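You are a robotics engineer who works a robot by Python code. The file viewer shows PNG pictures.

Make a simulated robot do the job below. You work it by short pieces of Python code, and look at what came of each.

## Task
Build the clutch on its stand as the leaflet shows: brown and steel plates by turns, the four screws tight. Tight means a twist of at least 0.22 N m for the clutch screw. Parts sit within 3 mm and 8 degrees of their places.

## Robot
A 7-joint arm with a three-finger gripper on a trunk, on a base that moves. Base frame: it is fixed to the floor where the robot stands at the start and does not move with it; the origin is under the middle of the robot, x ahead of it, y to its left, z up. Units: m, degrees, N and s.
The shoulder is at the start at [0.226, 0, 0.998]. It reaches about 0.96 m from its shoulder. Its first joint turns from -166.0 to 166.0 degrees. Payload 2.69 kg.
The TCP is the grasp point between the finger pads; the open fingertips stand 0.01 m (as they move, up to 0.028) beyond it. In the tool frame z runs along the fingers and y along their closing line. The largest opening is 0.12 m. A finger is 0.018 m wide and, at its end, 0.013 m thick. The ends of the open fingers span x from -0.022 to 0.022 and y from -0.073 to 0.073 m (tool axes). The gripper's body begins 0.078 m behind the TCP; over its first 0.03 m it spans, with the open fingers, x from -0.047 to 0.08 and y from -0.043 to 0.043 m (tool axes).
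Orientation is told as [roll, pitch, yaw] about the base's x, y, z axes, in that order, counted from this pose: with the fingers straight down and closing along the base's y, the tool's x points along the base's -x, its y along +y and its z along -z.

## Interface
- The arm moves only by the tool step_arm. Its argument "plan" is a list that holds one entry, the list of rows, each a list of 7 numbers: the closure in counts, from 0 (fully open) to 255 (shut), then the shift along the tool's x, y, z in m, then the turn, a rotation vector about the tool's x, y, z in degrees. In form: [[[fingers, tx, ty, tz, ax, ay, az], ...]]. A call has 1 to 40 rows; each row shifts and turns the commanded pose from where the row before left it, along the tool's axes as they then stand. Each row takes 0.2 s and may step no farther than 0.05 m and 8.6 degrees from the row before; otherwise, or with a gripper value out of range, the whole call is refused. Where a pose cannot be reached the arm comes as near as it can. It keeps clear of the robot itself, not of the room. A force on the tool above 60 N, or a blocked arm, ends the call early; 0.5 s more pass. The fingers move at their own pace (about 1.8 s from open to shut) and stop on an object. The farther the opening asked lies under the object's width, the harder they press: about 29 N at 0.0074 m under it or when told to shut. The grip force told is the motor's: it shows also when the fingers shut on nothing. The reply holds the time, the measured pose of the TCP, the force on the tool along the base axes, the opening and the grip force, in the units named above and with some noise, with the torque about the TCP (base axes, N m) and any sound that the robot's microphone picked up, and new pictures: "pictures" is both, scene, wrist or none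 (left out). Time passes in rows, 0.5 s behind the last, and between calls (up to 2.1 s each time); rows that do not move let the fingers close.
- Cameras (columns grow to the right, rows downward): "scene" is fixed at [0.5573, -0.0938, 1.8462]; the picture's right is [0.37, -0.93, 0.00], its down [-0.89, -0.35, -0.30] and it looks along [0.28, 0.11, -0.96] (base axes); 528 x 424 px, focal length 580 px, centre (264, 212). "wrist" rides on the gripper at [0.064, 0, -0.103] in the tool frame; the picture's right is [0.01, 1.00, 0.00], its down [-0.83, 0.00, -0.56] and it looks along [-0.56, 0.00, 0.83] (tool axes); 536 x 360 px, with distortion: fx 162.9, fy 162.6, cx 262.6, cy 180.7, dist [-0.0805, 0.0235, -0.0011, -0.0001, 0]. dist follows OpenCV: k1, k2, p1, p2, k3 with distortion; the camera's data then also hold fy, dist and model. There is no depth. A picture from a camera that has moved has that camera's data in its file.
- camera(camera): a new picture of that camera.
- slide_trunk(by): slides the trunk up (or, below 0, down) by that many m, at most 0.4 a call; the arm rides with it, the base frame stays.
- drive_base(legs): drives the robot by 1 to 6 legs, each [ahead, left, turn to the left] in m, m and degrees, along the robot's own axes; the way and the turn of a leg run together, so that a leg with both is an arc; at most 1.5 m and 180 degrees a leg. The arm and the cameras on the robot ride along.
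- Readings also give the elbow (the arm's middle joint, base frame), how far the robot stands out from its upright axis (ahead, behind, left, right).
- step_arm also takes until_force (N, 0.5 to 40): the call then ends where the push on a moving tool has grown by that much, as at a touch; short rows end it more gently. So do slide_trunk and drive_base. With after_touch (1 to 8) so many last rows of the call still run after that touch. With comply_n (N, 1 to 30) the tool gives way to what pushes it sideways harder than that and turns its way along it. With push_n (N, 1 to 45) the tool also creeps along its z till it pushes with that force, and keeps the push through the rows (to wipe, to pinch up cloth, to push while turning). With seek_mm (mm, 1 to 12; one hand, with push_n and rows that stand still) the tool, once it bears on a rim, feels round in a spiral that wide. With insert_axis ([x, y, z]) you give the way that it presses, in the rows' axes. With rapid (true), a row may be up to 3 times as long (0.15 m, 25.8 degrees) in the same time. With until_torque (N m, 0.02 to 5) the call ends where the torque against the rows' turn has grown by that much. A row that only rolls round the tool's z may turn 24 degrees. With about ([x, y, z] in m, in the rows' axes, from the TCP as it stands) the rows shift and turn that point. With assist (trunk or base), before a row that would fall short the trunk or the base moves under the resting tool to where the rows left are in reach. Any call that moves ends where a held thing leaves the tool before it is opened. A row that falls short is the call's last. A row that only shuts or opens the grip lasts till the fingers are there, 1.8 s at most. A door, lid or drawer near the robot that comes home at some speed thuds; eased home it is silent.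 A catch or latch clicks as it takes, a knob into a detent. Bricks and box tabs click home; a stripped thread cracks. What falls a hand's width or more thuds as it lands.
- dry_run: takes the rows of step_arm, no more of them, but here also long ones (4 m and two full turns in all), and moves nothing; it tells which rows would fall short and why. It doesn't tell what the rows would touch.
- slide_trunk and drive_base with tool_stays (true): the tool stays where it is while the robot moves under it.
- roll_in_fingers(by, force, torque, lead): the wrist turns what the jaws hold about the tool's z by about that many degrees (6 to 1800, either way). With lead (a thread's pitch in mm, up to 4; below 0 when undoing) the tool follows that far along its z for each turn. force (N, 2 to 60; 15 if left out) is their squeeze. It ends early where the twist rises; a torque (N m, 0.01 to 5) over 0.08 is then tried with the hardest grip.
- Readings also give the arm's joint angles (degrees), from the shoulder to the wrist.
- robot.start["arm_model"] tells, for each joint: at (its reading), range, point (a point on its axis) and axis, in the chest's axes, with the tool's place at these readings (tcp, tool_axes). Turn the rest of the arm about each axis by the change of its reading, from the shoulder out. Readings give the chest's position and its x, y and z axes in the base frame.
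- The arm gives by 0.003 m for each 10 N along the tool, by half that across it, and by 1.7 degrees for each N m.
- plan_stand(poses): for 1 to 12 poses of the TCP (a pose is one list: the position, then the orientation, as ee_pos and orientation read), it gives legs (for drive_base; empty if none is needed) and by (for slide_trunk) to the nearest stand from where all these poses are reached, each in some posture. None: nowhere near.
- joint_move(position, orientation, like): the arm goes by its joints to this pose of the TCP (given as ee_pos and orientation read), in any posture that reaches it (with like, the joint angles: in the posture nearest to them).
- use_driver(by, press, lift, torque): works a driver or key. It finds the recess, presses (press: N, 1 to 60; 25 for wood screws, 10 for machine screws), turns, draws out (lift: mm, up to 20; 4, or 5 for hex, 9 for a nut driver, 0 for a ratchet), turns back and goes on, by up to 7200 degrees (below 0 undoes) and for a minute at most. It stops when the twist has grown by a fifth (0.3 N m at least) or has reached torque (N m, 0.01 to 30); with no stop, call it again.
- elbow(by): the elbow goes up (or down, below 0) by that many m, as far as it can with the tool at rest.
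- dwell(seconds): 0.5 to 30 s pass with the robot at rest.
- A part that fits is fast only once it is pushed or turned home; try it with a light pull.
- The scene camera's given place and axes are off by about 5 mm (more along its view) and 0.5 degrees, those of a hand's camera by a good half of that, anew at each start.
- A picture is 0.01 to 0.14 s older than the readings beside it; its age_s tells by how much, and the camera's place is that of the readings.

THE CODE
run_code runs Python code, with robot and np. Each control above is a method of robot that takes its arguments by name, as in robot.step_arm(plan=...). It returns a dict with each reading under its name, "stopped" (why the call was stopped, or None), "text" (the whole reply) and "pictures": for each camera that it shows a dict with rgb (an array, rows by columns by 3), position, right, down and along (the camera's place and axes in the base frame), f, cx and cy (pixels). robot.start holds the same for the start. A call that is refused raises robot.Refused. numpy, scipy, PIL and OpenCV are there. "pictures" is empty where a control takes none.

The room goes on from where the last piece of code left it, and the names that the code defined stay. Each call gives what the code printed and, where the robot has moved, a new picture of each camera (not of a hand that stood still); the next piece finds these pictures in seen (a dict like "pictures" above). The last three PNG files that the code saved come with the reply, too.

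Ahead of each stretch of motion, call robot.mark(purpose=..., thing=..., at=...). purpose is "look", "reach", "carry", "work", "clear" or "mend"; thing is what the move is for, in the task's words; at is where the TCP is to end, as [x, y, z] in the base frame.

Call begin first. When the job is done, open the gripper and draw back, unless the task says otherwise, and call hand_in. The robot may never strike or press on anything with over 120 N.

Request:
begin()

```text
The code runs in /workdir/runs/start0.
clock: 0.0
ee_pos: [0.5419, 0.1151, 1.0979]
orientation: [0.0, 0.0, 0.0]
wrist_force: [-0.9, 0.7, -0.4]
wrist_torque: [0.01, -0.05, -0.05]
opening: 0.1199
gripper_force: 0.1
joint angles: [46.4, 117.8, -52.9, 109.0, -48.9, 110.6, -100.1]
elbow: [0.4578, -0.2032, 1.1845]
trunk travel left (down, up): [-0.575, 0.038]
robot x, y, heading: [-0.0001, -0.0003, -0.1]
stands out: [0.59, 0.306, 0.306, 0.306]
chest position: [0.1253, -0.0002, 0.9977]
chest axes: [[1.0, 0.0, 0.0], [0.0, 1.0, 0.0], [0.0, 0.0, 1.0]]
at 0 s; pictures: scene, wrist
```

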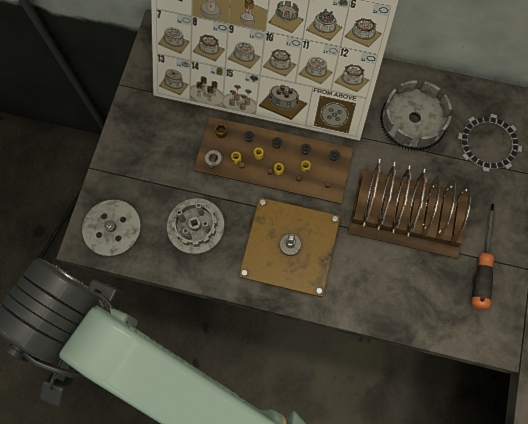

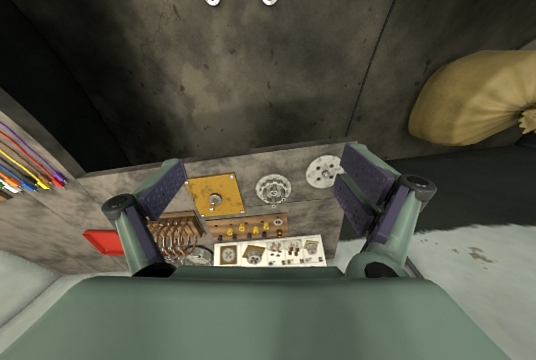

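```python
import cv2, numpy as np
from PIL import Image
s=robot.start
print(s.keys())
for k,v in s.items():
    if k not in('pictures','text'): print(k,v)
for c,p in s['pictures'].items():
    print(c,{k:v for k,v in p.items() if k!='rgb'})
def save(a,name,box=None,z=1):
    if box: a=a[box[1]:box[3],box[0]:box[2]]
    a=cv2.resize(a,None,fx=z,fy=z,interpolation=cv2.INTER_CUBIC)
    Image.fromarray(a).save(name)
save(s['pictures']['scene']['rgb'],'a.png',(140,0,410,150),5)
save(s['pictures']['scene']['rgb'],'b.png',(60,60,528,330),3)
```

```text
dict_keys(['stopped', 'text', 'clock', 'ee_pos', 'orientation', 'wrist_force', 'wrist_torque', 'opening', 'gripper_force', 'joint angles', 'elbow', 'trunk travel left (down, up)', 'robot x, y, heading', 'stands out', 'chest position', 'chest axes', 'pictures', 'arm_model'])
stopped None
clock 0.0
ee_pos [0.5419, 0.1151, 1.0979]
orientation [0.0, 0.0, 0.0]
wrist_force [-0.9, 0.7, -0.4]
wrist_torque [0.01, -0.05, -0.05]
opening 0.1199
gripper_force 0.1
joint angles [46.4, 117.8, -52.9, 109.0, -48.9, 110.6, -100.1]
elbow [0.4578, -0.2032, 1.1845]
trunk travel left (down, up) [-0.575, 0.038]
robot x, y, heading [-0.0001, -0.0003, -0.1]
stands out [0.59, 0.306, 0.306, 0.306]
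chest position [0.1253, -0.0002, 0.9977]
chest axes [[1.0, 0.0, 0.0], [0.0, 1.0, 0.0], [0.0, 0.0, 1.0]]
arm_model {'at': [46.43, 117.8, -52.86, 109.02, -48.95, 110.63, -100.12], 'range': [[-164.0, 164.0], [-66.0, 124.0], [-147.0, 147.0], [2.0, 147.0], [-164.0, 164.0], [-115.0, 115.0], [-172.0, 172.0]], 'point': [[0.1, 0.0, 0.1], [0.1, 0.0, 0.0], [0.1658, -0.0692, 0.0504], [0.333, -0.2042, 0.1867], [0.3766, -0.1108, 0.2491], [0.4168, 0.1148, 0.3355], [0.4168, 0.1148, 0.2655]], 'axis': [[0.0, 0.0, -1.0], [-0.7245, -0.6892, 0.0], [0.6097, -0.6409, 0.4663], [-0.6937, -0.1468, 0.7052], [0.1639, 0.9212, 0.353], [-0.9845, 0.1754, -0.0006], [0.0007, 0.0005, -1.0]], 'slides': [False, False, False, False, False, False, False], 'tcp': [0.4169, 0.1149, 0.1001], 'tool_axes': [[-1.0, -0.0004, -0.0007], [-0.0004, 1.0, 0.0005], [0.0007, 0.0005, -1.0]]}
scene {'position': array([ 0.5573, -0.0938,  1.8462]), 'right': array([ 0.3667, -0.9303,  0.    ]), 'down': array([-0.8888, -0.3503, -0.2956]), 'along': array([ 0.275 ,  0.1084, -0.9553]), 'f': 579.9, 'cx': 264.0, 'cy': 212.0, 'age_s': 0.075}
wrist {'position': array([0.4802, 0.1147, 1.2031]), 'right': array([-5.1e-03,  1.0e+00, -2.0e-04]), 'down': array([0.8305, 0.0044, 0.557 ]), 'along': array([ 0.557 ,  0.0027, -0.8306]), 'f': 162.9, 'cx': 262.6, 'cy': 180.7, 'fy': 162.6, 'dist': array([-0.0805,  0.0235, -0.0011, -0.0001,  0.    ]), 'model': 'radial', 'age_s': 0.038}
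at 0 s; pictures: a.png, b.png
```

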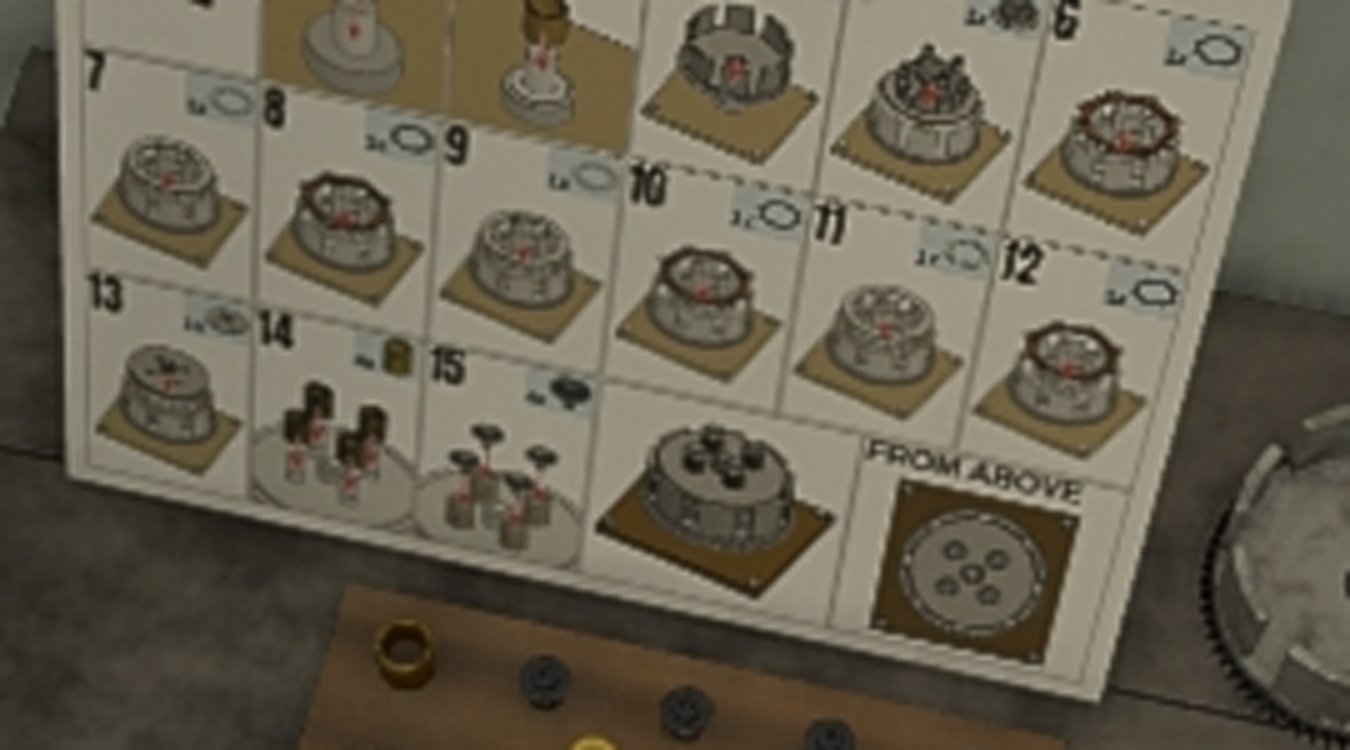

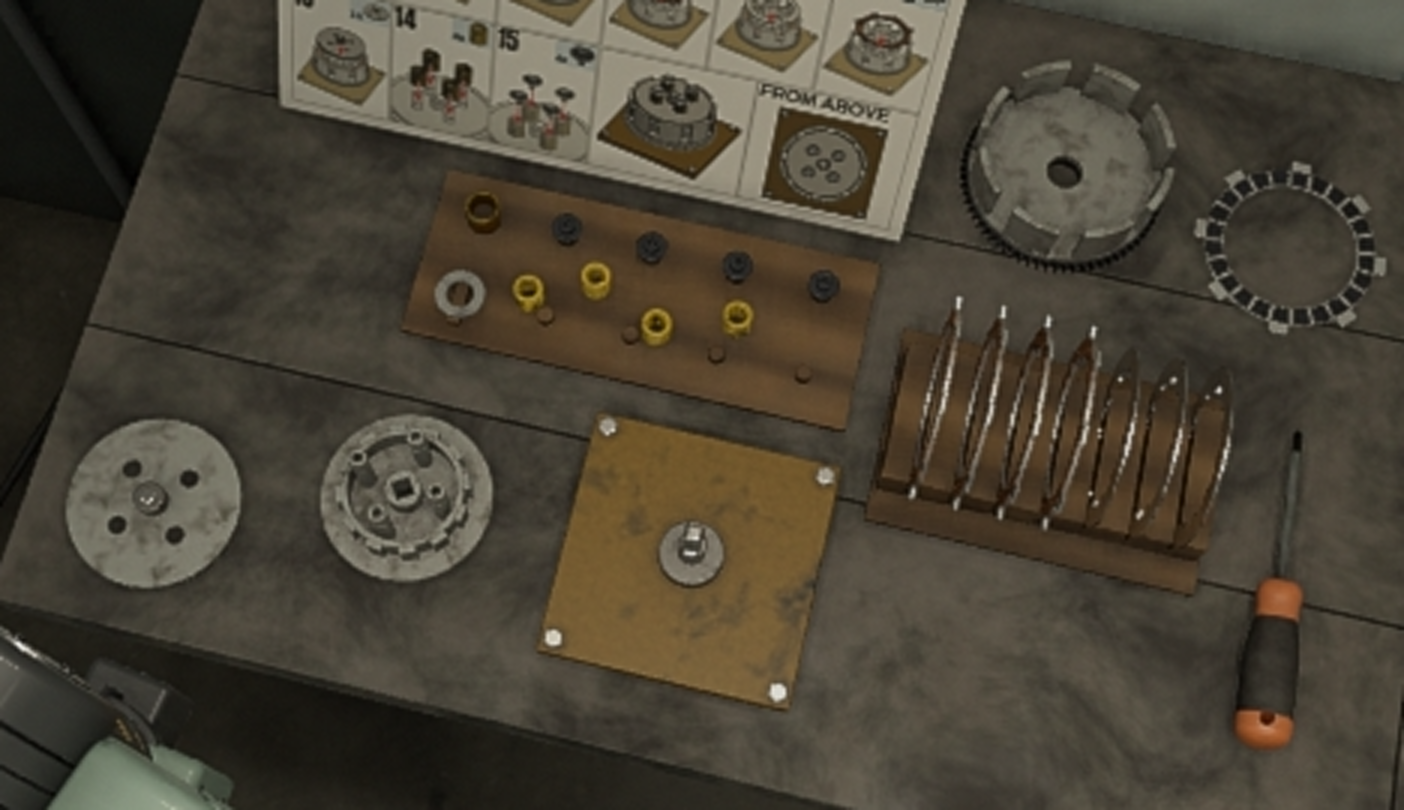

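```python
def avg(cam,n=8):
    L=[robot.camera(camera=cam) for _ in range(n)]
    p=dict(L[-1]['pictures'][cam]); p['rgb']=np.mean([l['pictures'][cam]['rgb'].astype(float) for l in L],0)
    p['f32']=p['rgb'].astype(np.float32); p['rgb']=p['rgb'].round().astype(np.uint8)
    p['r']=L[-1]
    return p
S0=avg('scene',12); W0=avg('wrist',12)
print(S0['r']['text'])
def save(a,name,box=None,z=1,gain=1):
    if box: a=a[box[1]:box[3],box[0]:box[2]]
    a=cv2.resize(a.astype(np.float32),None,fx=z,fy=z,interpolation=cv2.INTER_LANCZOS4)
    Image.fromarray(np.clip(a*gain,0,255).astype(np.uint8)).save(name)
save(W0['f32'],'a.png',(140,140,380,280),6)
save(S0['f32'],'b.png',(70,100,360,300),5,1.4)
save(S0['f32'],'c.png',(340,70,528,320),5,1.4)
```

```text
taken
at 0 s; pictures: a.png, b.png, c.png
```

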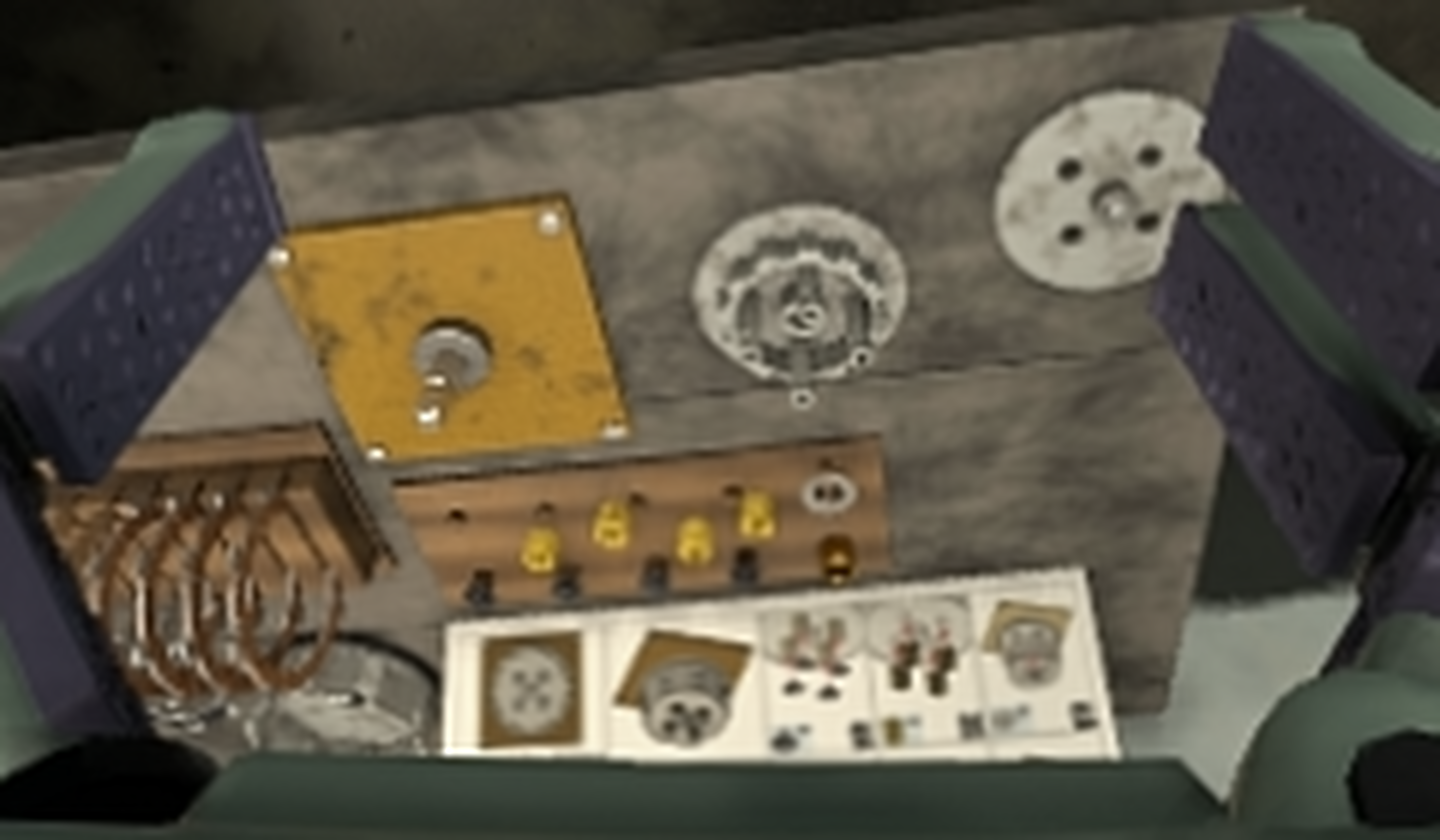

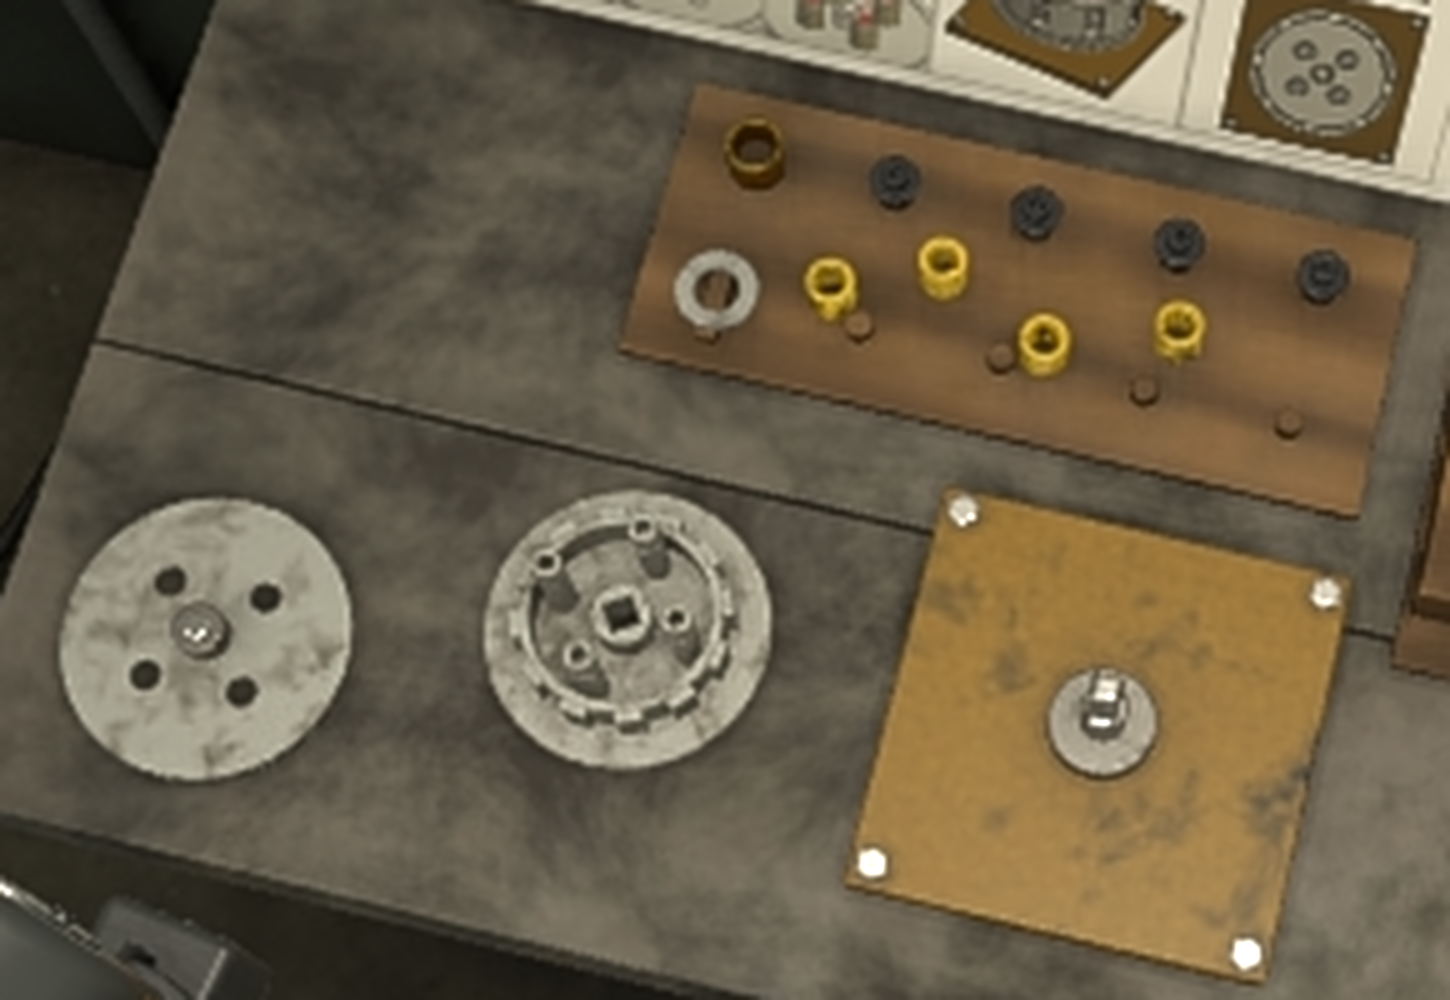

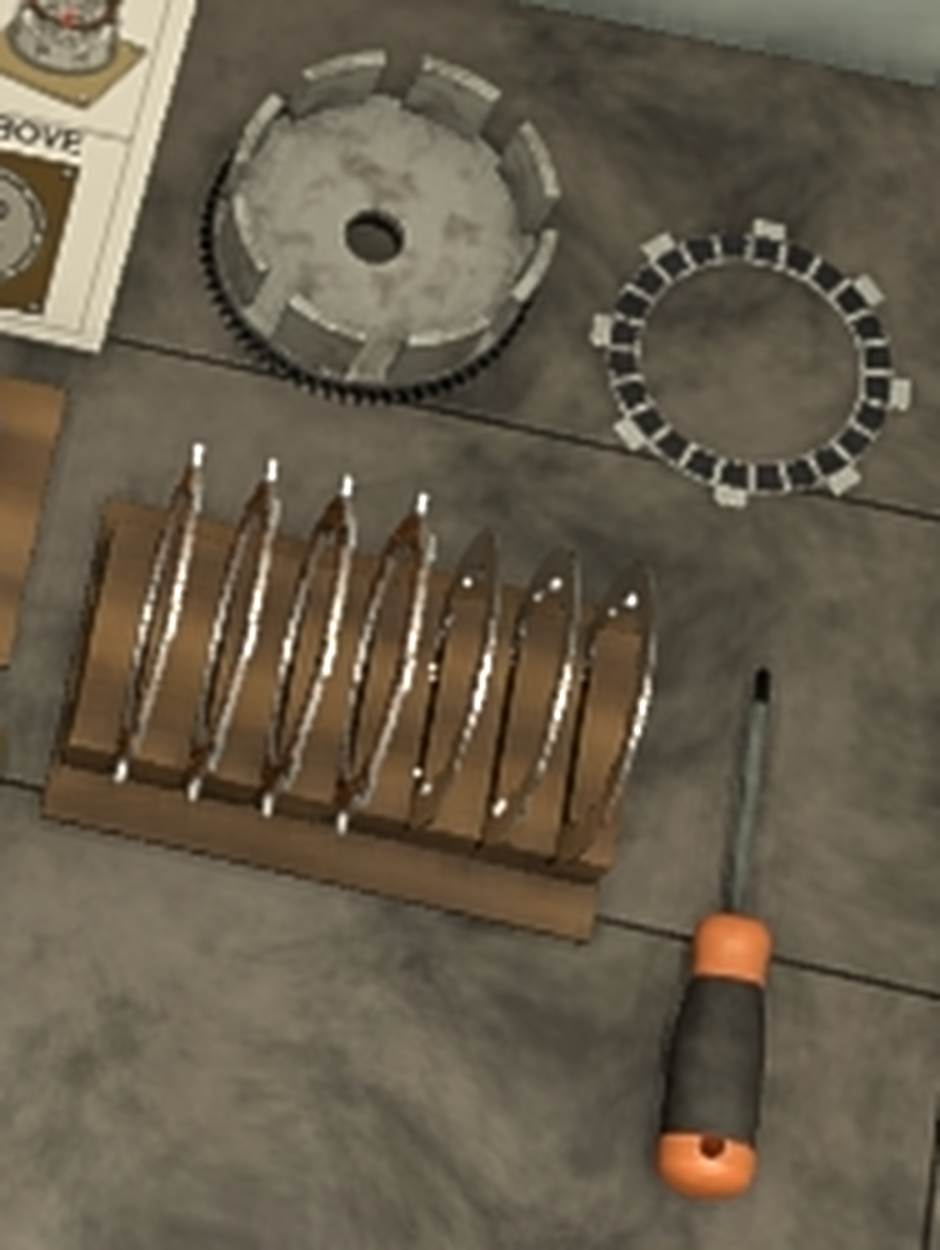

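```python
from scipy.spatial.transform import Rotation as Rot
from scipy.optimize import least_squares
np.set_printoptions(precision=4,suppress=True,linewidth=150)
def Kd(p):
    K=np.array([[p['f'],0,p['cx']],[0,p.get('fy',p['f']),p['cy']],[0,0,1.]])
    return K,np.array(p.get('dist',np.zeros(5)),float)
def Rc(p):
    M=np.array([p['right'],p['down'],p['along']],float).T
    u,_,vt=np.linalg.svd(M); return u@vt
def ray(p,uv):
    K,d=Kd(p)
    x=cv2.undistortPointsIter(np.array([[uv]],float),K,d,None,None,(3,100,1e-9))[0,0]
    v=Rc(p)@np.array([x[0],x[1],1.]); return v/np.linalg.norm(v)
def proj(p,X):
    K,d=Kd(p); X=np.atleast_2d(X)
    Xc=(X-np.array(p['position']))@Rc(p)
    return cv2.projectPoints(Xc.reshape(-1,1,3).astype(float),np.zeros(3),np.zeros(3),K,d)[0].reshape(-1,2)
def onz(p,uv,z):
    v=ray(p,uv); o=np.array(p['position']); return o+v*(z-o[2])/v[2]
def tri(*obs):
    A=np.zeros((3,3));b=np.zeros(3)
    for p,uv in obs:
        v=ray(p,uv);M=np.eye(3)-np.outer(v,v);A+=M;b+=M@np.array(p['position'])
    X=np.linalg.solve(A,b)
    return X,[proj(p,X)[0]-np.array(uv) for p,uv in obs]
def un(xy,box,z): return ((xy[0]+.5)/z-.5+box[0],(xy[1]+.5)/z-.5+box[1])
wb=lambda x,y:un((x,y),(140,140),6); sb=lambda x,y:un((x,y),(70,100),5); sc=lambda x,y:un((x,y),(340,70),5)
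P={'bolt near-left':(wb(549,220),sb(872,862)),'bolt near-right':(wb(279,257),sb(1246,953)),'bolt far-left':(wb(614,429),sb(962,511)),'bolt far-right':(wb(377,454),sb(1325,592)),
'stand corner NL':(wb(568,195),sb(847,884)),'washer':(wb(829,492),sb(717,290)),'pp hole1':(wb(1070,168),sb(241,691)),'pp hole2':(wb(1149,156),sb(145,675)),'pp hole3':(wb(1071,234),sb(265,598)),'pp hole4':(wb(1147,222),sb(170,580)),
'post far':(wb(802,398),sb(643,527)),'post left':(wb(862,357),sb(546,562)),'shaft top':(wb(428,415),sb(1106,688)),'board NL':(wb(880,436),sb(620,350)),'board NR':(wb(394,484),sb(1357,518)),'leaf BL':(wb(1086,568),un((68,476),(140,0),5)),'leaf BR':(wb(446,623),un((1101,702),(140,0),5))}
for k,(w,s_) in P.items():
    X,e=tri((W0,w),(S0,s_)); print(k,X,np.round(e,2).tolist())
```

```text
bolt near-left [0.7412 0.0195 0.7887] [[-0.5, -0.36], [-0.52, -0.84]]
bolt near-right [ 0.7589 -0.1207  0.7967] [[-0.5, -0.43], [-0.39, -1.01]]
bolt far-left [0.88   0.0409 0.7936] [[-1.17, -0.59], [-1.63, -1.72]]
bolt far-right [ 0.8995 -0.1002  0.797 ] [[-0.88, -0.56], [-1.05, -1.64]]
stand corner NL [0.7327 0.0272 0.777 ] [[-0.8, -0.57], [-0.84, -1.35]]
washer [0.9272 0.1651 0.7985] [[-1.82, -0.55], [-2.97, -1.87]]
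pp hole1 [0.7137 0.2727 0.7833] [[-2.43, -0.1], [-3.6, -1.08]]
pp hole2 [0.704  0.3074 0.7897] [[-2.73, 0.19], [-4.08, -0.68]]
pp hole3 [0.7492 0.2786 0.7884] [[-2.39, -0.12], [-3.65, -1.09]]
pp hole4 [0.7411 0.3149 0.7908] [[-2.63, 0.11], [-4.05, -0.74]]
post far [0.8184 0.1437 0.8337] [[-1.67, -0.58], [-2.39, -1.7]]
post left [0.7933 0.1723 0.8313] [[-1.81, -0.53], [-2.59, -1.62]]
shaft top [ 0.8197 -0.0405  0.8477] [[-0.55, -0.36], [-0.6, -0.92]]
board NL [0.8946 0.1943 0.7841] [[-1.92, -0.5], [-3.13, -1.79]]
board NR [ 0.9357 -0.101   0.7869] [[-1.05, -0.65], [-1.35, -1.96]]
leaf BL [1.0085 0.3365 0.7941] [[-2.73, -0.28], [-5.05, -1.52]]
leaf BR [ 1.072  -0.0913  0.7919] [[-1.1, -0.58], [-1.71, -2.0]]
at 0 s; pictures: none, as the robot has not moved
```

```python
def rect(p,c,z,half,res,name=None,gain=1.,grid=0.01,ang=0):
    # top-down view: up = +x, left = +y
    hx,hy=(half,half) if np.isscalar(half) else half
    n=int(2*hx/res);m=int(2*hy/res)
    a=hx-(np.arange(n)+.5)*res; b=hy-(np.arange(m)+.5)*res
    A,B=np.meshgrid(a,b,indexing='ij')
    ca,sa=np.cos(np.radians(ang)),np.sin(np.radians(ang))
    X=np.stack([c[0]+A*ca-B*sa,c[1]+A*sa+B*ca,np.full_like(A,z)],-1).reshape(-1,3)
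    uv=fproj(p,X).reshape(n,m,2).astype(np.float32)
    im=cv2.remap(p.get('f32',p['rgb']).astype(np.float32),uv[...,0],uv[...,1],cv2.INTER_CUBIC)
    im=np.clip(im*gain,0,255).astype(np.uint8)
    if grid:
        for k in range(-int(hx/grid),int(hx/grid)+1):
            for l in range(-int(hy/grid),int(hy/grid)+1):
                cv2.circle(im,(int((hy-l*grid)/res),int((hx-k*grid)/res)),2 if (k%5==0 and l%5==0) else 1,(255,0,0) if (k==0 or l==0) else (0,255,255),-1)
    if name: Image.fromarray(im).save(name)
    return im
def fproj(p,X):
    K,d=Kd(p); Xc=(np.atleast_2d(X)-np.array(p['position']))@Rc(p)
    x=Xc[:,0]/Xc[:,2];y=Xc[:,1]/Xc[:,2];r2=x*x+y*y
    k=1+d[0]*r2+d[1]*r2**2+d[4]*r2**3
    xd=x*k+2*d[2]*x*y+d[3]*(r2+2*x*x); yd=y*k+d[2]*(r2+2*y*y)+2*d[3]*x*y
    uv=np.stack([K[0,0]*xd+K[0,2],K[1,1]*yd+K[1,2]],-1)
    uv[Xc[:,2]<=0]=-1e4
    return uv
rect(S0,(0.92,-0.08),0.785,(0.30,0.52),0.0007,'a.png',1.4,0.05,ang=8.5)
for k,uv in {'pp':sb(205,640),'hub':sb(627,630),'stand':sb(1102,722),'basket':sc(375,237),'worn':sc(750,362),'tip':sc(762,668),'butt':sc(705,1198),'rackNL':sc(45,817),'rackNR':sc(590,941),'tableNL':(57,259),'tableNR':(520,371)}.items():
    print(k,onz(S0,uv,0.785))
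```

```text
pp [0.7271 0.2864 0.785 ]
hub [0.7895 0.1388 0.785 ]
stand [ 0.822  -0.0421  0.785 ]
basket [ 1.1609 -0.1825  0.785 ]
worn [ 1.163  -0.3376  0.785 ]
tip [ 1.0402 -0.3751  0.785 ]
butt [ 0.835  -0.4083  0.785 ]
rackNL [ 0.8828 -0.1378  0.785 ]
rackNR [ 0.9121 -0.343   0.785 ]
tableNL [0.6354 0.3528 0.785 ]
tableNR [ 0.7551 -0.5017  0.785 ]
at 0 s; pictures: a.png
```

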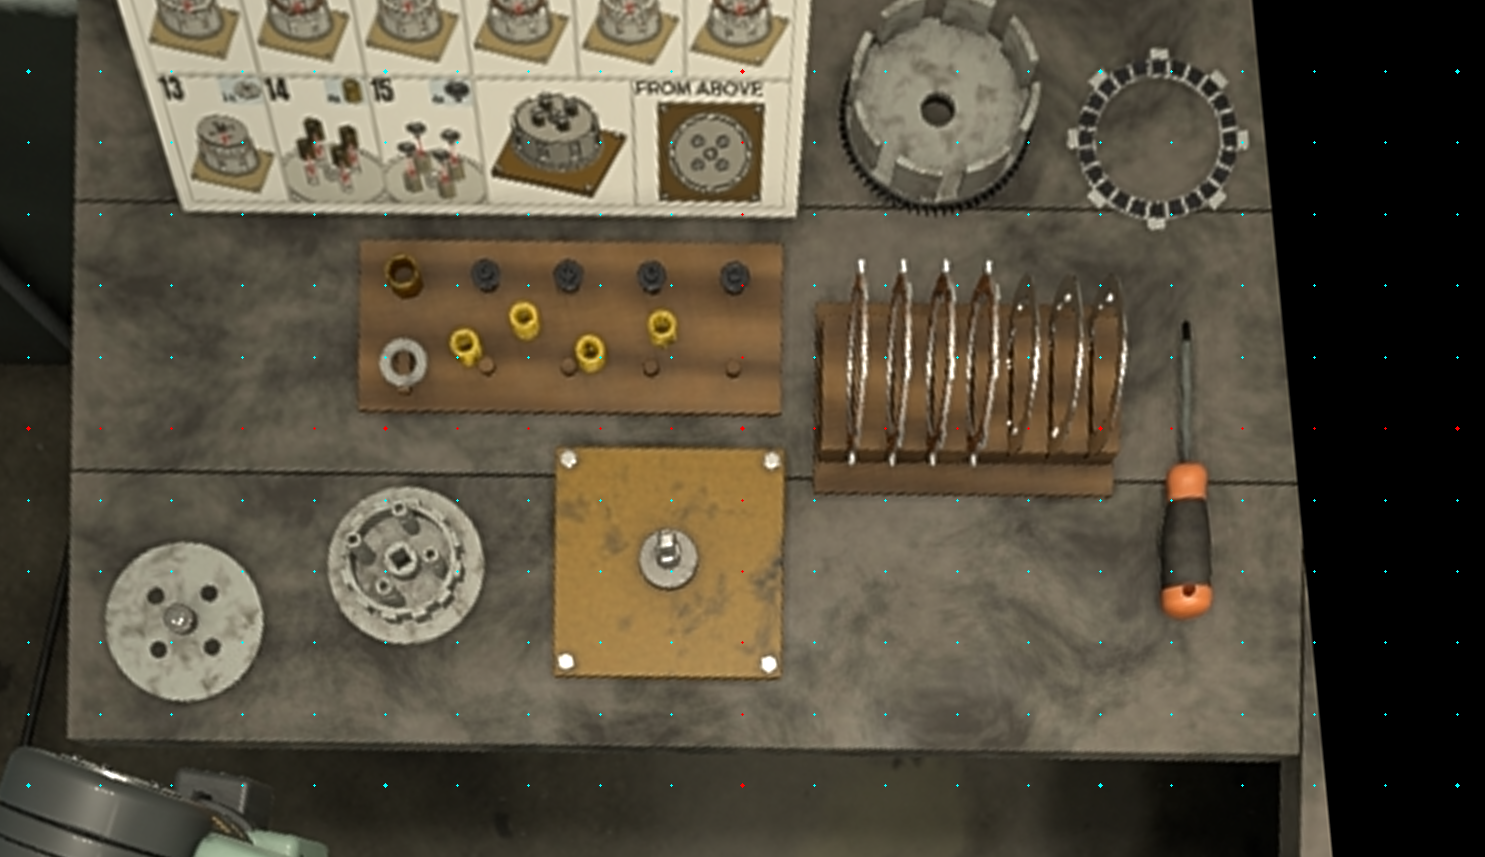

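```python
AM=robot.start['arm_model']
q0=np.array(AM['at']);QR=np.array(AM['range']);JP=np.array(AM['point']);JA=np.array(AM['axis']);JA/=np.linalg.norm(JA,axis=1)[:,None]
T0p=np.array(AM['tcp']);T0R=np.array(AM['tool_axes']).T
R0=np.diag([-1.,1,-1])
def o2R(o): return Rot.from_euler('xyz',o,degrees=True).as_matrix()@R0
def R2o(R): return Rot.from_matrix(R@R0.T).as_euler('xyz',degrees=True)
def rv(a,deg): return Rot.from_rotvec(np.array(a,float)/np.linalg.norm(a)*np.radians(deg)).as_matrix()
def Rz(d): return rv([0,0,1],d)
def rod(a,t):
    K=np.array([[0,-a[2],a[1]],[a[2],0,-a[0]],[-a[1],a[0],0]]);return np.eye(3)+np.sin(t)*K+(1-np.cos(t))*K@K
def fk(q,base=(0,0,0),zc=0.9977):
    Rb=rod(np.array([0,0,1.]),np.radians(base[2]));R=Rb.copy();t=np.array([base[0],base[1],0])+Rb@np.array([0.1254,0,zc])
    pts=[];ax=[]
    for i in range(7):
        pts.append(R@JP[i]+t);ax.append(R@JA[i])
        Ri=rod(JA[i],np.radians(q[i]-q0[i]));t=t+R@(JP[i]-Ri@JP[i]);R=R@Ri
    return R@T0p+t,R@T0R,np.array(pts),np.array(ax)
def ik(p,R,qs,base,zc=0.9977,it=60):
    q=np.array(qs,float)
    for _ in range(it):
        pp,RR,pts,ax=fk(q,base,zc)
        e=np.r_[p-pp,0.25*Rot.from_matrix(R@RR.T).as_rotvec()]
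        if np.linalg.norm(e)<2e-4: return q,True
        J=np.vstack([np.cross(ax,pp-pts).T,0.25*ax.T])
        free=np.ones(7)
        for k in range(3):
            Jf=J*free;dq=np.degrees(Jf.T@np.linalg.solve(Jf@Jf.T+1e-4*np.eye(6),e))
            bad=((q<=QR[:,0])&(dq<0))|((q>=QR[:,1])&(dq>0))
            if not bad.any():break
            free[bad]=0
        dq*=min(1,20/max(1e-9,np.abs(dq).max()));q=np.clip(q+dq,QR[:,0],QR[:,1])
    return q,False
print(fk(q0)[:2]); print(fk(np.zeros(7)))
TA=8.0; eX=Rz(TA)[:,0];eY=Rz(TA)[:,1];eZ=np.array([0,0,1.])
# leaflet plane
BL=onz(S0,un((68,476),(140,0),5),0.788);BR=onz(S0,un((1101,702),(140,0),5),0.788)
print(BL,BR,np.linalg.norm(BL-BR),np.degrees(np.arctan2(*(BL-BR)[:2])))
o=S0['position']
n1=np.cross(ray(S0,un((68,476),(140,0),5)),ray(S0,un((55,0),(140,0),5)));n2=np.cross(ray(S0,un((1101,702),(140,0),5)),ray(S0,un((1290,0),(140,0),5)))
up=np.cross(n1,n2);up/=np.linalg.norm(up);up*=np.sign(up[2]);print(up,np.degrees(np.arcsin(up[2])))
def rectp(p,O,u,v,w,h,res,name,gain=1):
    a=(np.arange(int(w/res))+.5)*res;b=h-(np.arange(int(h/res))+.5)*res
    B,A=np.meshgrid(b,a,indexing='ij');X=O+A[...,None]*u+B[...,None]*v
    uv=fproj(p,X.reshape(-1,3)).reshape(*A.shape,2).astype(np.float32)
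    im=np.clip(cv2.remap(p.get('f32',p['rgb']).astype(np.float32),uv[...,0],uv[...,1],cv2.INTER_LANCZOS4)*gain,0,255).astype(np.uint8)
    if name:Image.fromarray(im).save(name)
    return im
lu=(BR-BL)/np.linalg.norm(BR-BL)
rectp(S0,BL,lu,up,0.44,0.28,0.0003,'a.png',1.3)
```

```text
(array([0.5423, 0.1149, 1.0978]), array([[-1.    , -0.0004,  0.0007],
       [-0.0004,  1.    ,  0.0005],
       [-0.0007,  0.0005, -1.    ]]))
(array([0.2254, 0.    , 0.0422]), array([[-1., -0., -0.],
       [-0.,  1., -0.],
       [ 0., -0., -1.]]), array([[ 0.2254,  0.    ,  1.0977],
       [ 0.2254,  0.    ,  0.9977],
       [ 0.2254, -0.    ,  0.8897],
       [ 0.2606,  0.    ,  0.6377],
       [ 0.2253, -0.    ,  0.5225],
       [ 0.2254,  0.    ,  0.2776],
       [ 0.2254, -0.    ,  0.2076]]), array([[ 0.    ,  0.    , -1.    ],
       [-0.    , -1.    ,  0.    ],
       [-0.0001,  0.    , -1.    ],
       [-0.    , -1.    ,  0.    ],
       [-0.0001, -0.    , -1.    ],
       [-0.0001, -1.    ,  0.    ],
       [-0.    , -0.    , -1.    ]]))
[1.0117 0.328  0.788 ] [ 1.071  -0.0959  0.788 ] 0.4279767634164772 -7.963770728170281
[0.4979 0.0822 0.8633] 59.69289733871206
at 0 s; pictures: a.png
```

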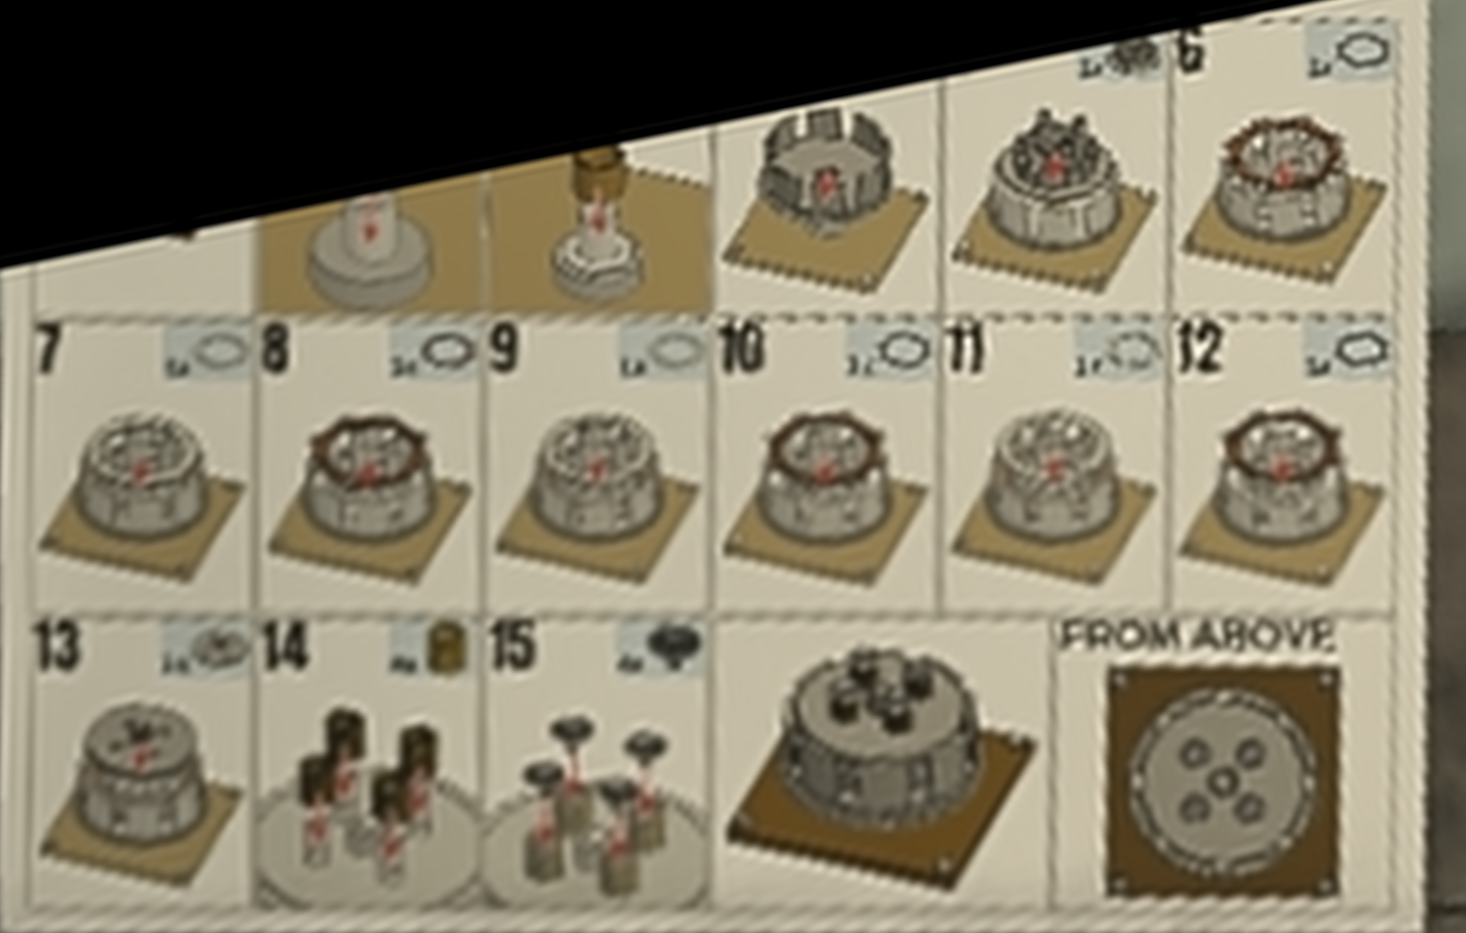

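```python
for a,b in [((121,771),(198,454)),((194,790),(272,469)),((268,806),(347,486)),((343,822),(423,502))]:
    A=onz(S0,sc(*a),0.85);B=onz(S0,sc(*b),0.85);print(A,B,(A+B)/2,np.linalg.norm(A-B),np.degrees(np.arctan2(*(B-A)[[1,0]])))
def frame(z,y):
    z=np.array(z,float);z/=np.linalg.norm(z);y=np.array(y,float);y=y-z*(y@z);y/=np.linalg.norm(y);return np.stack([np.cross(y,z),y,z],1)
rng=np.random.default_rng(0)
def allik(p,R,base,zc=0.9977,n=14):
    out=[]
    for i in range(n):
        q,ok=ik(p,R,rng.uniform(QR[:,0],QR[:,1]),base,zc)
        if ok: out.append(q)
    return out
def margin(q): return np.min(np.minimum(q-QR[:,0],QR[:,1]-q))
ST=np.array([0.82,-0.041,0.83]);B1=np.array([0.955,-0.148,0.905]);
poses={'brown+':(B1,frame(-eY,eZ)),'brown-':(B1,frame(-eY,-eZ)),'steel+':(B1-eY*0.168,frame(eY,eZ)),'steel-':(B1-eY*0.168,frame(eY,-eZ)),
'stand':(ST,o2R([0,0,8])),'pp':(np.array([0.727,0.286,0.8]),o2R([0,0,30])),'basket':(np.array([1.1,-0.19,0.82]),o2R([0,0,90])),'bush':(np.array([0.99,0.175,0.81]),o2R([0,0,8]))}
import time
for base in [(0.28,-0.05,0),(0.32,-0.2,8),(0.36,-0.3,8)]:
    t=time.time();print(base)
    for k,(p,R) in poses.items():
        L=allik(p,R,base,1.03)
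        L=[q for q in L if fk(q,base,1.03)[2][3,2]>0.9]
        if L:
            q=max(L,key=margin);print('  ',k,len(L),round(margin(q)),q.round(),fk(q,base,1.03)[2][3])
        else: print('  ',k,None)
    print(time.time()-t)
```

```text
[ 0.8889 -0.1548  0.85  ] [ 1.0151 -0.1423  0.85  ] [ 0.952  -0.1485  0.85  ] 0.12678745536680322 5.637325852890326
[ 0.8918 -0.1812  0.85  ] [ 1.0195 -0.1696  0.85  ] [ 0.9556 -0.1754  0.85  ] 0.12819120866528014 5.214271973810695
[ 0.8958 -0.2076  0.85  ] [ 1.0232 -0.1974  0.85  ] [ 0.9595 -0.2025  0.85  ] 0.1277468971910011 4.599278969453181
[ 0.9    -0.2342  0.85  ] [ 1.0274 -0.2253  0.85  ] [ 0.9637 -0.2297  0.85  ] 0.12770727321464295 4.020546915719275
(0.28, -0.05, 0)
   brown+ None
   brown- 2 26 [ -71.   96.  113.  113.  -22.   45. -146.] [0.6544 0.2789 1.0521]
   steel+ None
   steel- None
   stand 6 8 [-72. 101.  87. 139.  80.  83. 105.] [0.6473 0.2746 1.1032]
   pp 7 23 [-118.  101.   95.  124.  -96.  -80.  -35.] [0.37   0.2792 1.0943]
   basket 5 22 [  50.  102. -102.   76.  -76.   82.  113.] [ 0.7579 -0.3002  1.097 ]
   bush 7 18 [-71. 106. 103.  96.  75.  76. 151.] [0.6493 0.2683 1.1238]
1.9127559661865234
(0.32, -0.2, 8)
   brown+ 2 12 [-67. 112. 129. 110. -33.  68.  47.] [0.6583 0.1554 1.1422]
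   brown- 2 0 [-75.  99. 116. 110. 164. -62.  32.] [0.6162 0.1832 1.0717]
   steel+ 1 0 [  67.  110. -147.   75. -148. -106.  -44.] [ 0.74   -0.4563  1.1266]
   steel- None
   stand 8 6 [ 55. 112. -91. 141. 104. -72.  84.] [ 0.7965 -0.3875  1.167 ]
   pp 3 10 [  -9.   76.  -78.  106.   79. -105.   90.] [ 0.8698 -0.0354  0.9499]
   basket 8 25 [ 55.  93. -90.  90. -87.  90. 133.] [ 0.8124 -0.4094  1.0508]
   bush 5 13 [  11.  111. -111.   89.  113.  -71.   70.] [ 0.8847 -0.1556  1.1484]
1.689958095550537
(0.36, -0.3, 8)
   brown+ 1 1 [ -65.  120.  146.  103.  143.  -88. -126.] [0.6967 0.0383 1.1841]
   brown- 3 1 [ -92.   73.   95.  103. -163.  -78.    1.] [0.561  0.0766 0.9245]
   steel+ None
   steel- None
   stand 6 10 [ 33. 101. -88. 137.  99. -83. 103.] [ 0.9171 -0.3877  1.1021]
   pp 4 20 [-109.  104.  105.   86. -105.  -77.    4.] [0.4543 0.0599 1.1094]
   basket 6 26 [ -50.   98.   94.   99.  -98.  -85. -130.] [0.8025 0.0146 1.0802]
   bush 5 24 [  -1.  100. -100.   79.  -78.   82. -102.] [ 0.929  -0.1792  1.0874]
1.7725939750671387
at 0 s; pictures: none, as the robot has not moved
```

```python
mz=np.array([0,0,-1.]);my=np.array([0,-1.,0])
def Az(t): c,s=np.cos(t),np.sin(t);return np.array([[c,s,0],[-s,c,0],[0,0,1.]])
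def Ay(t): c,s=np.cos(t),np.sin(t);return np.array([[c,0,-s],[0,1.,0],[s,0,c]])
LU=np.array([0.0352,0,-0.36]);LF=np.array([-0.0352,0,-0.3601]);LT=0.2354
def wrap(a): return (np.array(a)+180)%360-180
def aik(p,R,S,head=0,q3s=np.arange(-146,147,4.)):
    Rb=Rz(head) if head else np.eye(3)
    W=Rb.T@(p-R[:,2]*LT-S);Rl=Rb.T@R@R0.T;d=np.linalg.norm(W)
    a=np.linalg.norm(LU);c=(d*d-2*a*a)/(2*a*a)
    if abs(c)>1: return []
    q4=np.arccos(c)+2*np.arctan2(0.0352,0.36)
    w=LU+Ay(q4)@LF;out=[]
    for q3 in np.radians(q3s):
        v=Az(q3)@w;r=np.hypot(v[0],v[2])
        if abs(W[2])>r: continue
        for sg in (1,-1):
            q2=np.arctan2(v[0],v[2])+sg*np.arccos(W[2]/r)
            u=Ay(q2)@v;q1=np.arctan2(u[1],u[0])-np.arctan2(W[1],W[0])
            M=(Az(q1)@Ay(q2)@Az(q3)@Ay(q4)).T@Rl
            for s6 in (1,-1):
                q6=s6*np.arccos(np.clip(M[2,2],-1,1));q5=np.arctan2(M[1,2]*s6,-M[0,2]*s6);q7=np.arctan2(M[2,1]*s6,M[2,0]*s6)
                q=wrap(np.degrees([q1,q2,q3,q4,q5,q6,q7]))
                if margin(q)>=0: out.append(q)
    return out
L=aik(np.array([0.5423,0.1149,1.0978]),o2R([0,0,0]),np.array([0.2254,0,0.9977]),0,np.array([-52.86]));print(L)
def steelR(b,up=1):
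    z=eY*np.cos(np.radians(b))-eZ*np.sin(np.radians(b)); return frame(z,-eX*up)
print(steelR(30))
def m6(q): return np.min(np.minimum(q-QR[:,0],QR[:,1]-q)[[0,1,2,3,5]])
poses={'br1':(B1,frame(-eY,eZ)),'br4':(B1-eY*0.082,frame(-eY,eZ)),'st7_30':(B1-eY*0.164-eZ*0.06,steelR(30)),'st7_45':(B1-eY*0.164-eZ*0.06,steelR(45)),'st5_30':(B1-eY*0.11-eZ*0.06,steelR(30)),
'stand':(ST,o2R([0,0,8])),'standhi':(ST+[0,0,0.2],o2R([0,0,8])),'pp':(np.array([0.727,0.286,0.82]),o2R([0,0,30])),'basket':(np.array([1.1,-0.19,0.84]),o2R([0,0,90])),'baskhi':(np.array([1.1,-0.19,0.97]),o2R([0,0,90])),'bush':(np.array([0.99,0.175,0.83]),o2R([0,0,8]))}
print(list(poses))
for xs in (0.42,0.47,0.52):
  for ys in (-0.02,-0.1,-0.18,-0.26):
    S=np.array([xs,ys,1.02]);row=[]
    for k,(p,R) in poses.items():
        L=aik(p,R,S,0,np.arange(50,147,4.));row.append(round(max(map(m6,L))) if L else -1)
    print(xs,ys,row)
```

```text
[array([  46.3384,  117.7409,  -52.86  ,  108.9638,  -48.9746,  110.7383, -100.0576]), array([  46.3384,  117.7409,  -52.86  ,  108.9638,  131.0254, -110.7383,   79.9424])]
[[ 0.0696 -0.9903 -0.1205]
 [-0.4951 -0.1392  0.8576]
 [-0.866  -0.     -0.5   ]]
['br1', 'br4', 'st7_30', 'st7_45', 'st5_30', 'stand', 'standhi', 'pp', 'basket', 'baskhi', 'bush']
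0.42 -0.02 [49, 49, -1, -1, -1, 24, 12, 25, 25, -1, 25]
0.42 -0.1 [54, 52, -1, 5, 0, 24, 11, 27, 25, 15, 26]
0.42 -0.18 [47, 55, 1, 10, 5, 24, 9, 25, 25, 15, 26]
0.42 -0.26 [36, 46, 6, 10, 10, 24, 10, 27, 25, 14, 23]
0.47 -0.02 [39, 39, -1, 2, -1, 14, 11, 23, 25, 14, 25]
0.47 -0.1 [44, 41, -1, 9, 1, 15, 12, 26, 25, 15, 25]
0.47 -0.18 [48, 46, 4, 8, 8, 19, 9, 26, 25, 15, 26]
0.47 -0.26 [39, 48, 9, 9, 12, 25, 10, 26, 25, 15, 26]
0.52 -0.02 [29, 29, -1, 5, -1, 6, 9, 18, 24, 15, 26]
0.52 -0.1 [34, 31, 1, 8, 4, 6, 7, 25, 24, 15, 25]
0.52 -0.18 [42, 36, 5, 8, 9, 11, 10, 26, 24, 14, 25]
0.52 -0.26 [40, 44, 11, 8, 14, 18, 10, 26, 24, 15, 26]
at 0 s; pictures: none, as the robot has not moved
```

```python
rect(W0,(0.6,-0.3),0.78,(0.7,0.9),0.0014,'a.png',1.3,0.1)
save(W0['f32'],'b.png',None,2.6,1.3)
for uv in [(0,88),(85,172),(65,186),(0,120),(82,232),(340,141)]: print(uv,onz(W0,uv,0.78))
```

```text
(0, 88) [ 0.5107 -0.491   0.78  ]
(85, 172) [ 0.734  -0.4573  0.78  ]
(65, 186) [ 0.7908 -0.5644  0.78  ]
(0, 120) [ 0.5806 -0.5609  0.78  ]
(82, 232) [ 1.0389 -0.6687  0.78  ]
(340, 141) [0.6319 0.3273 0.78  ]
at 0 s; pictures: a.png, b.png
```

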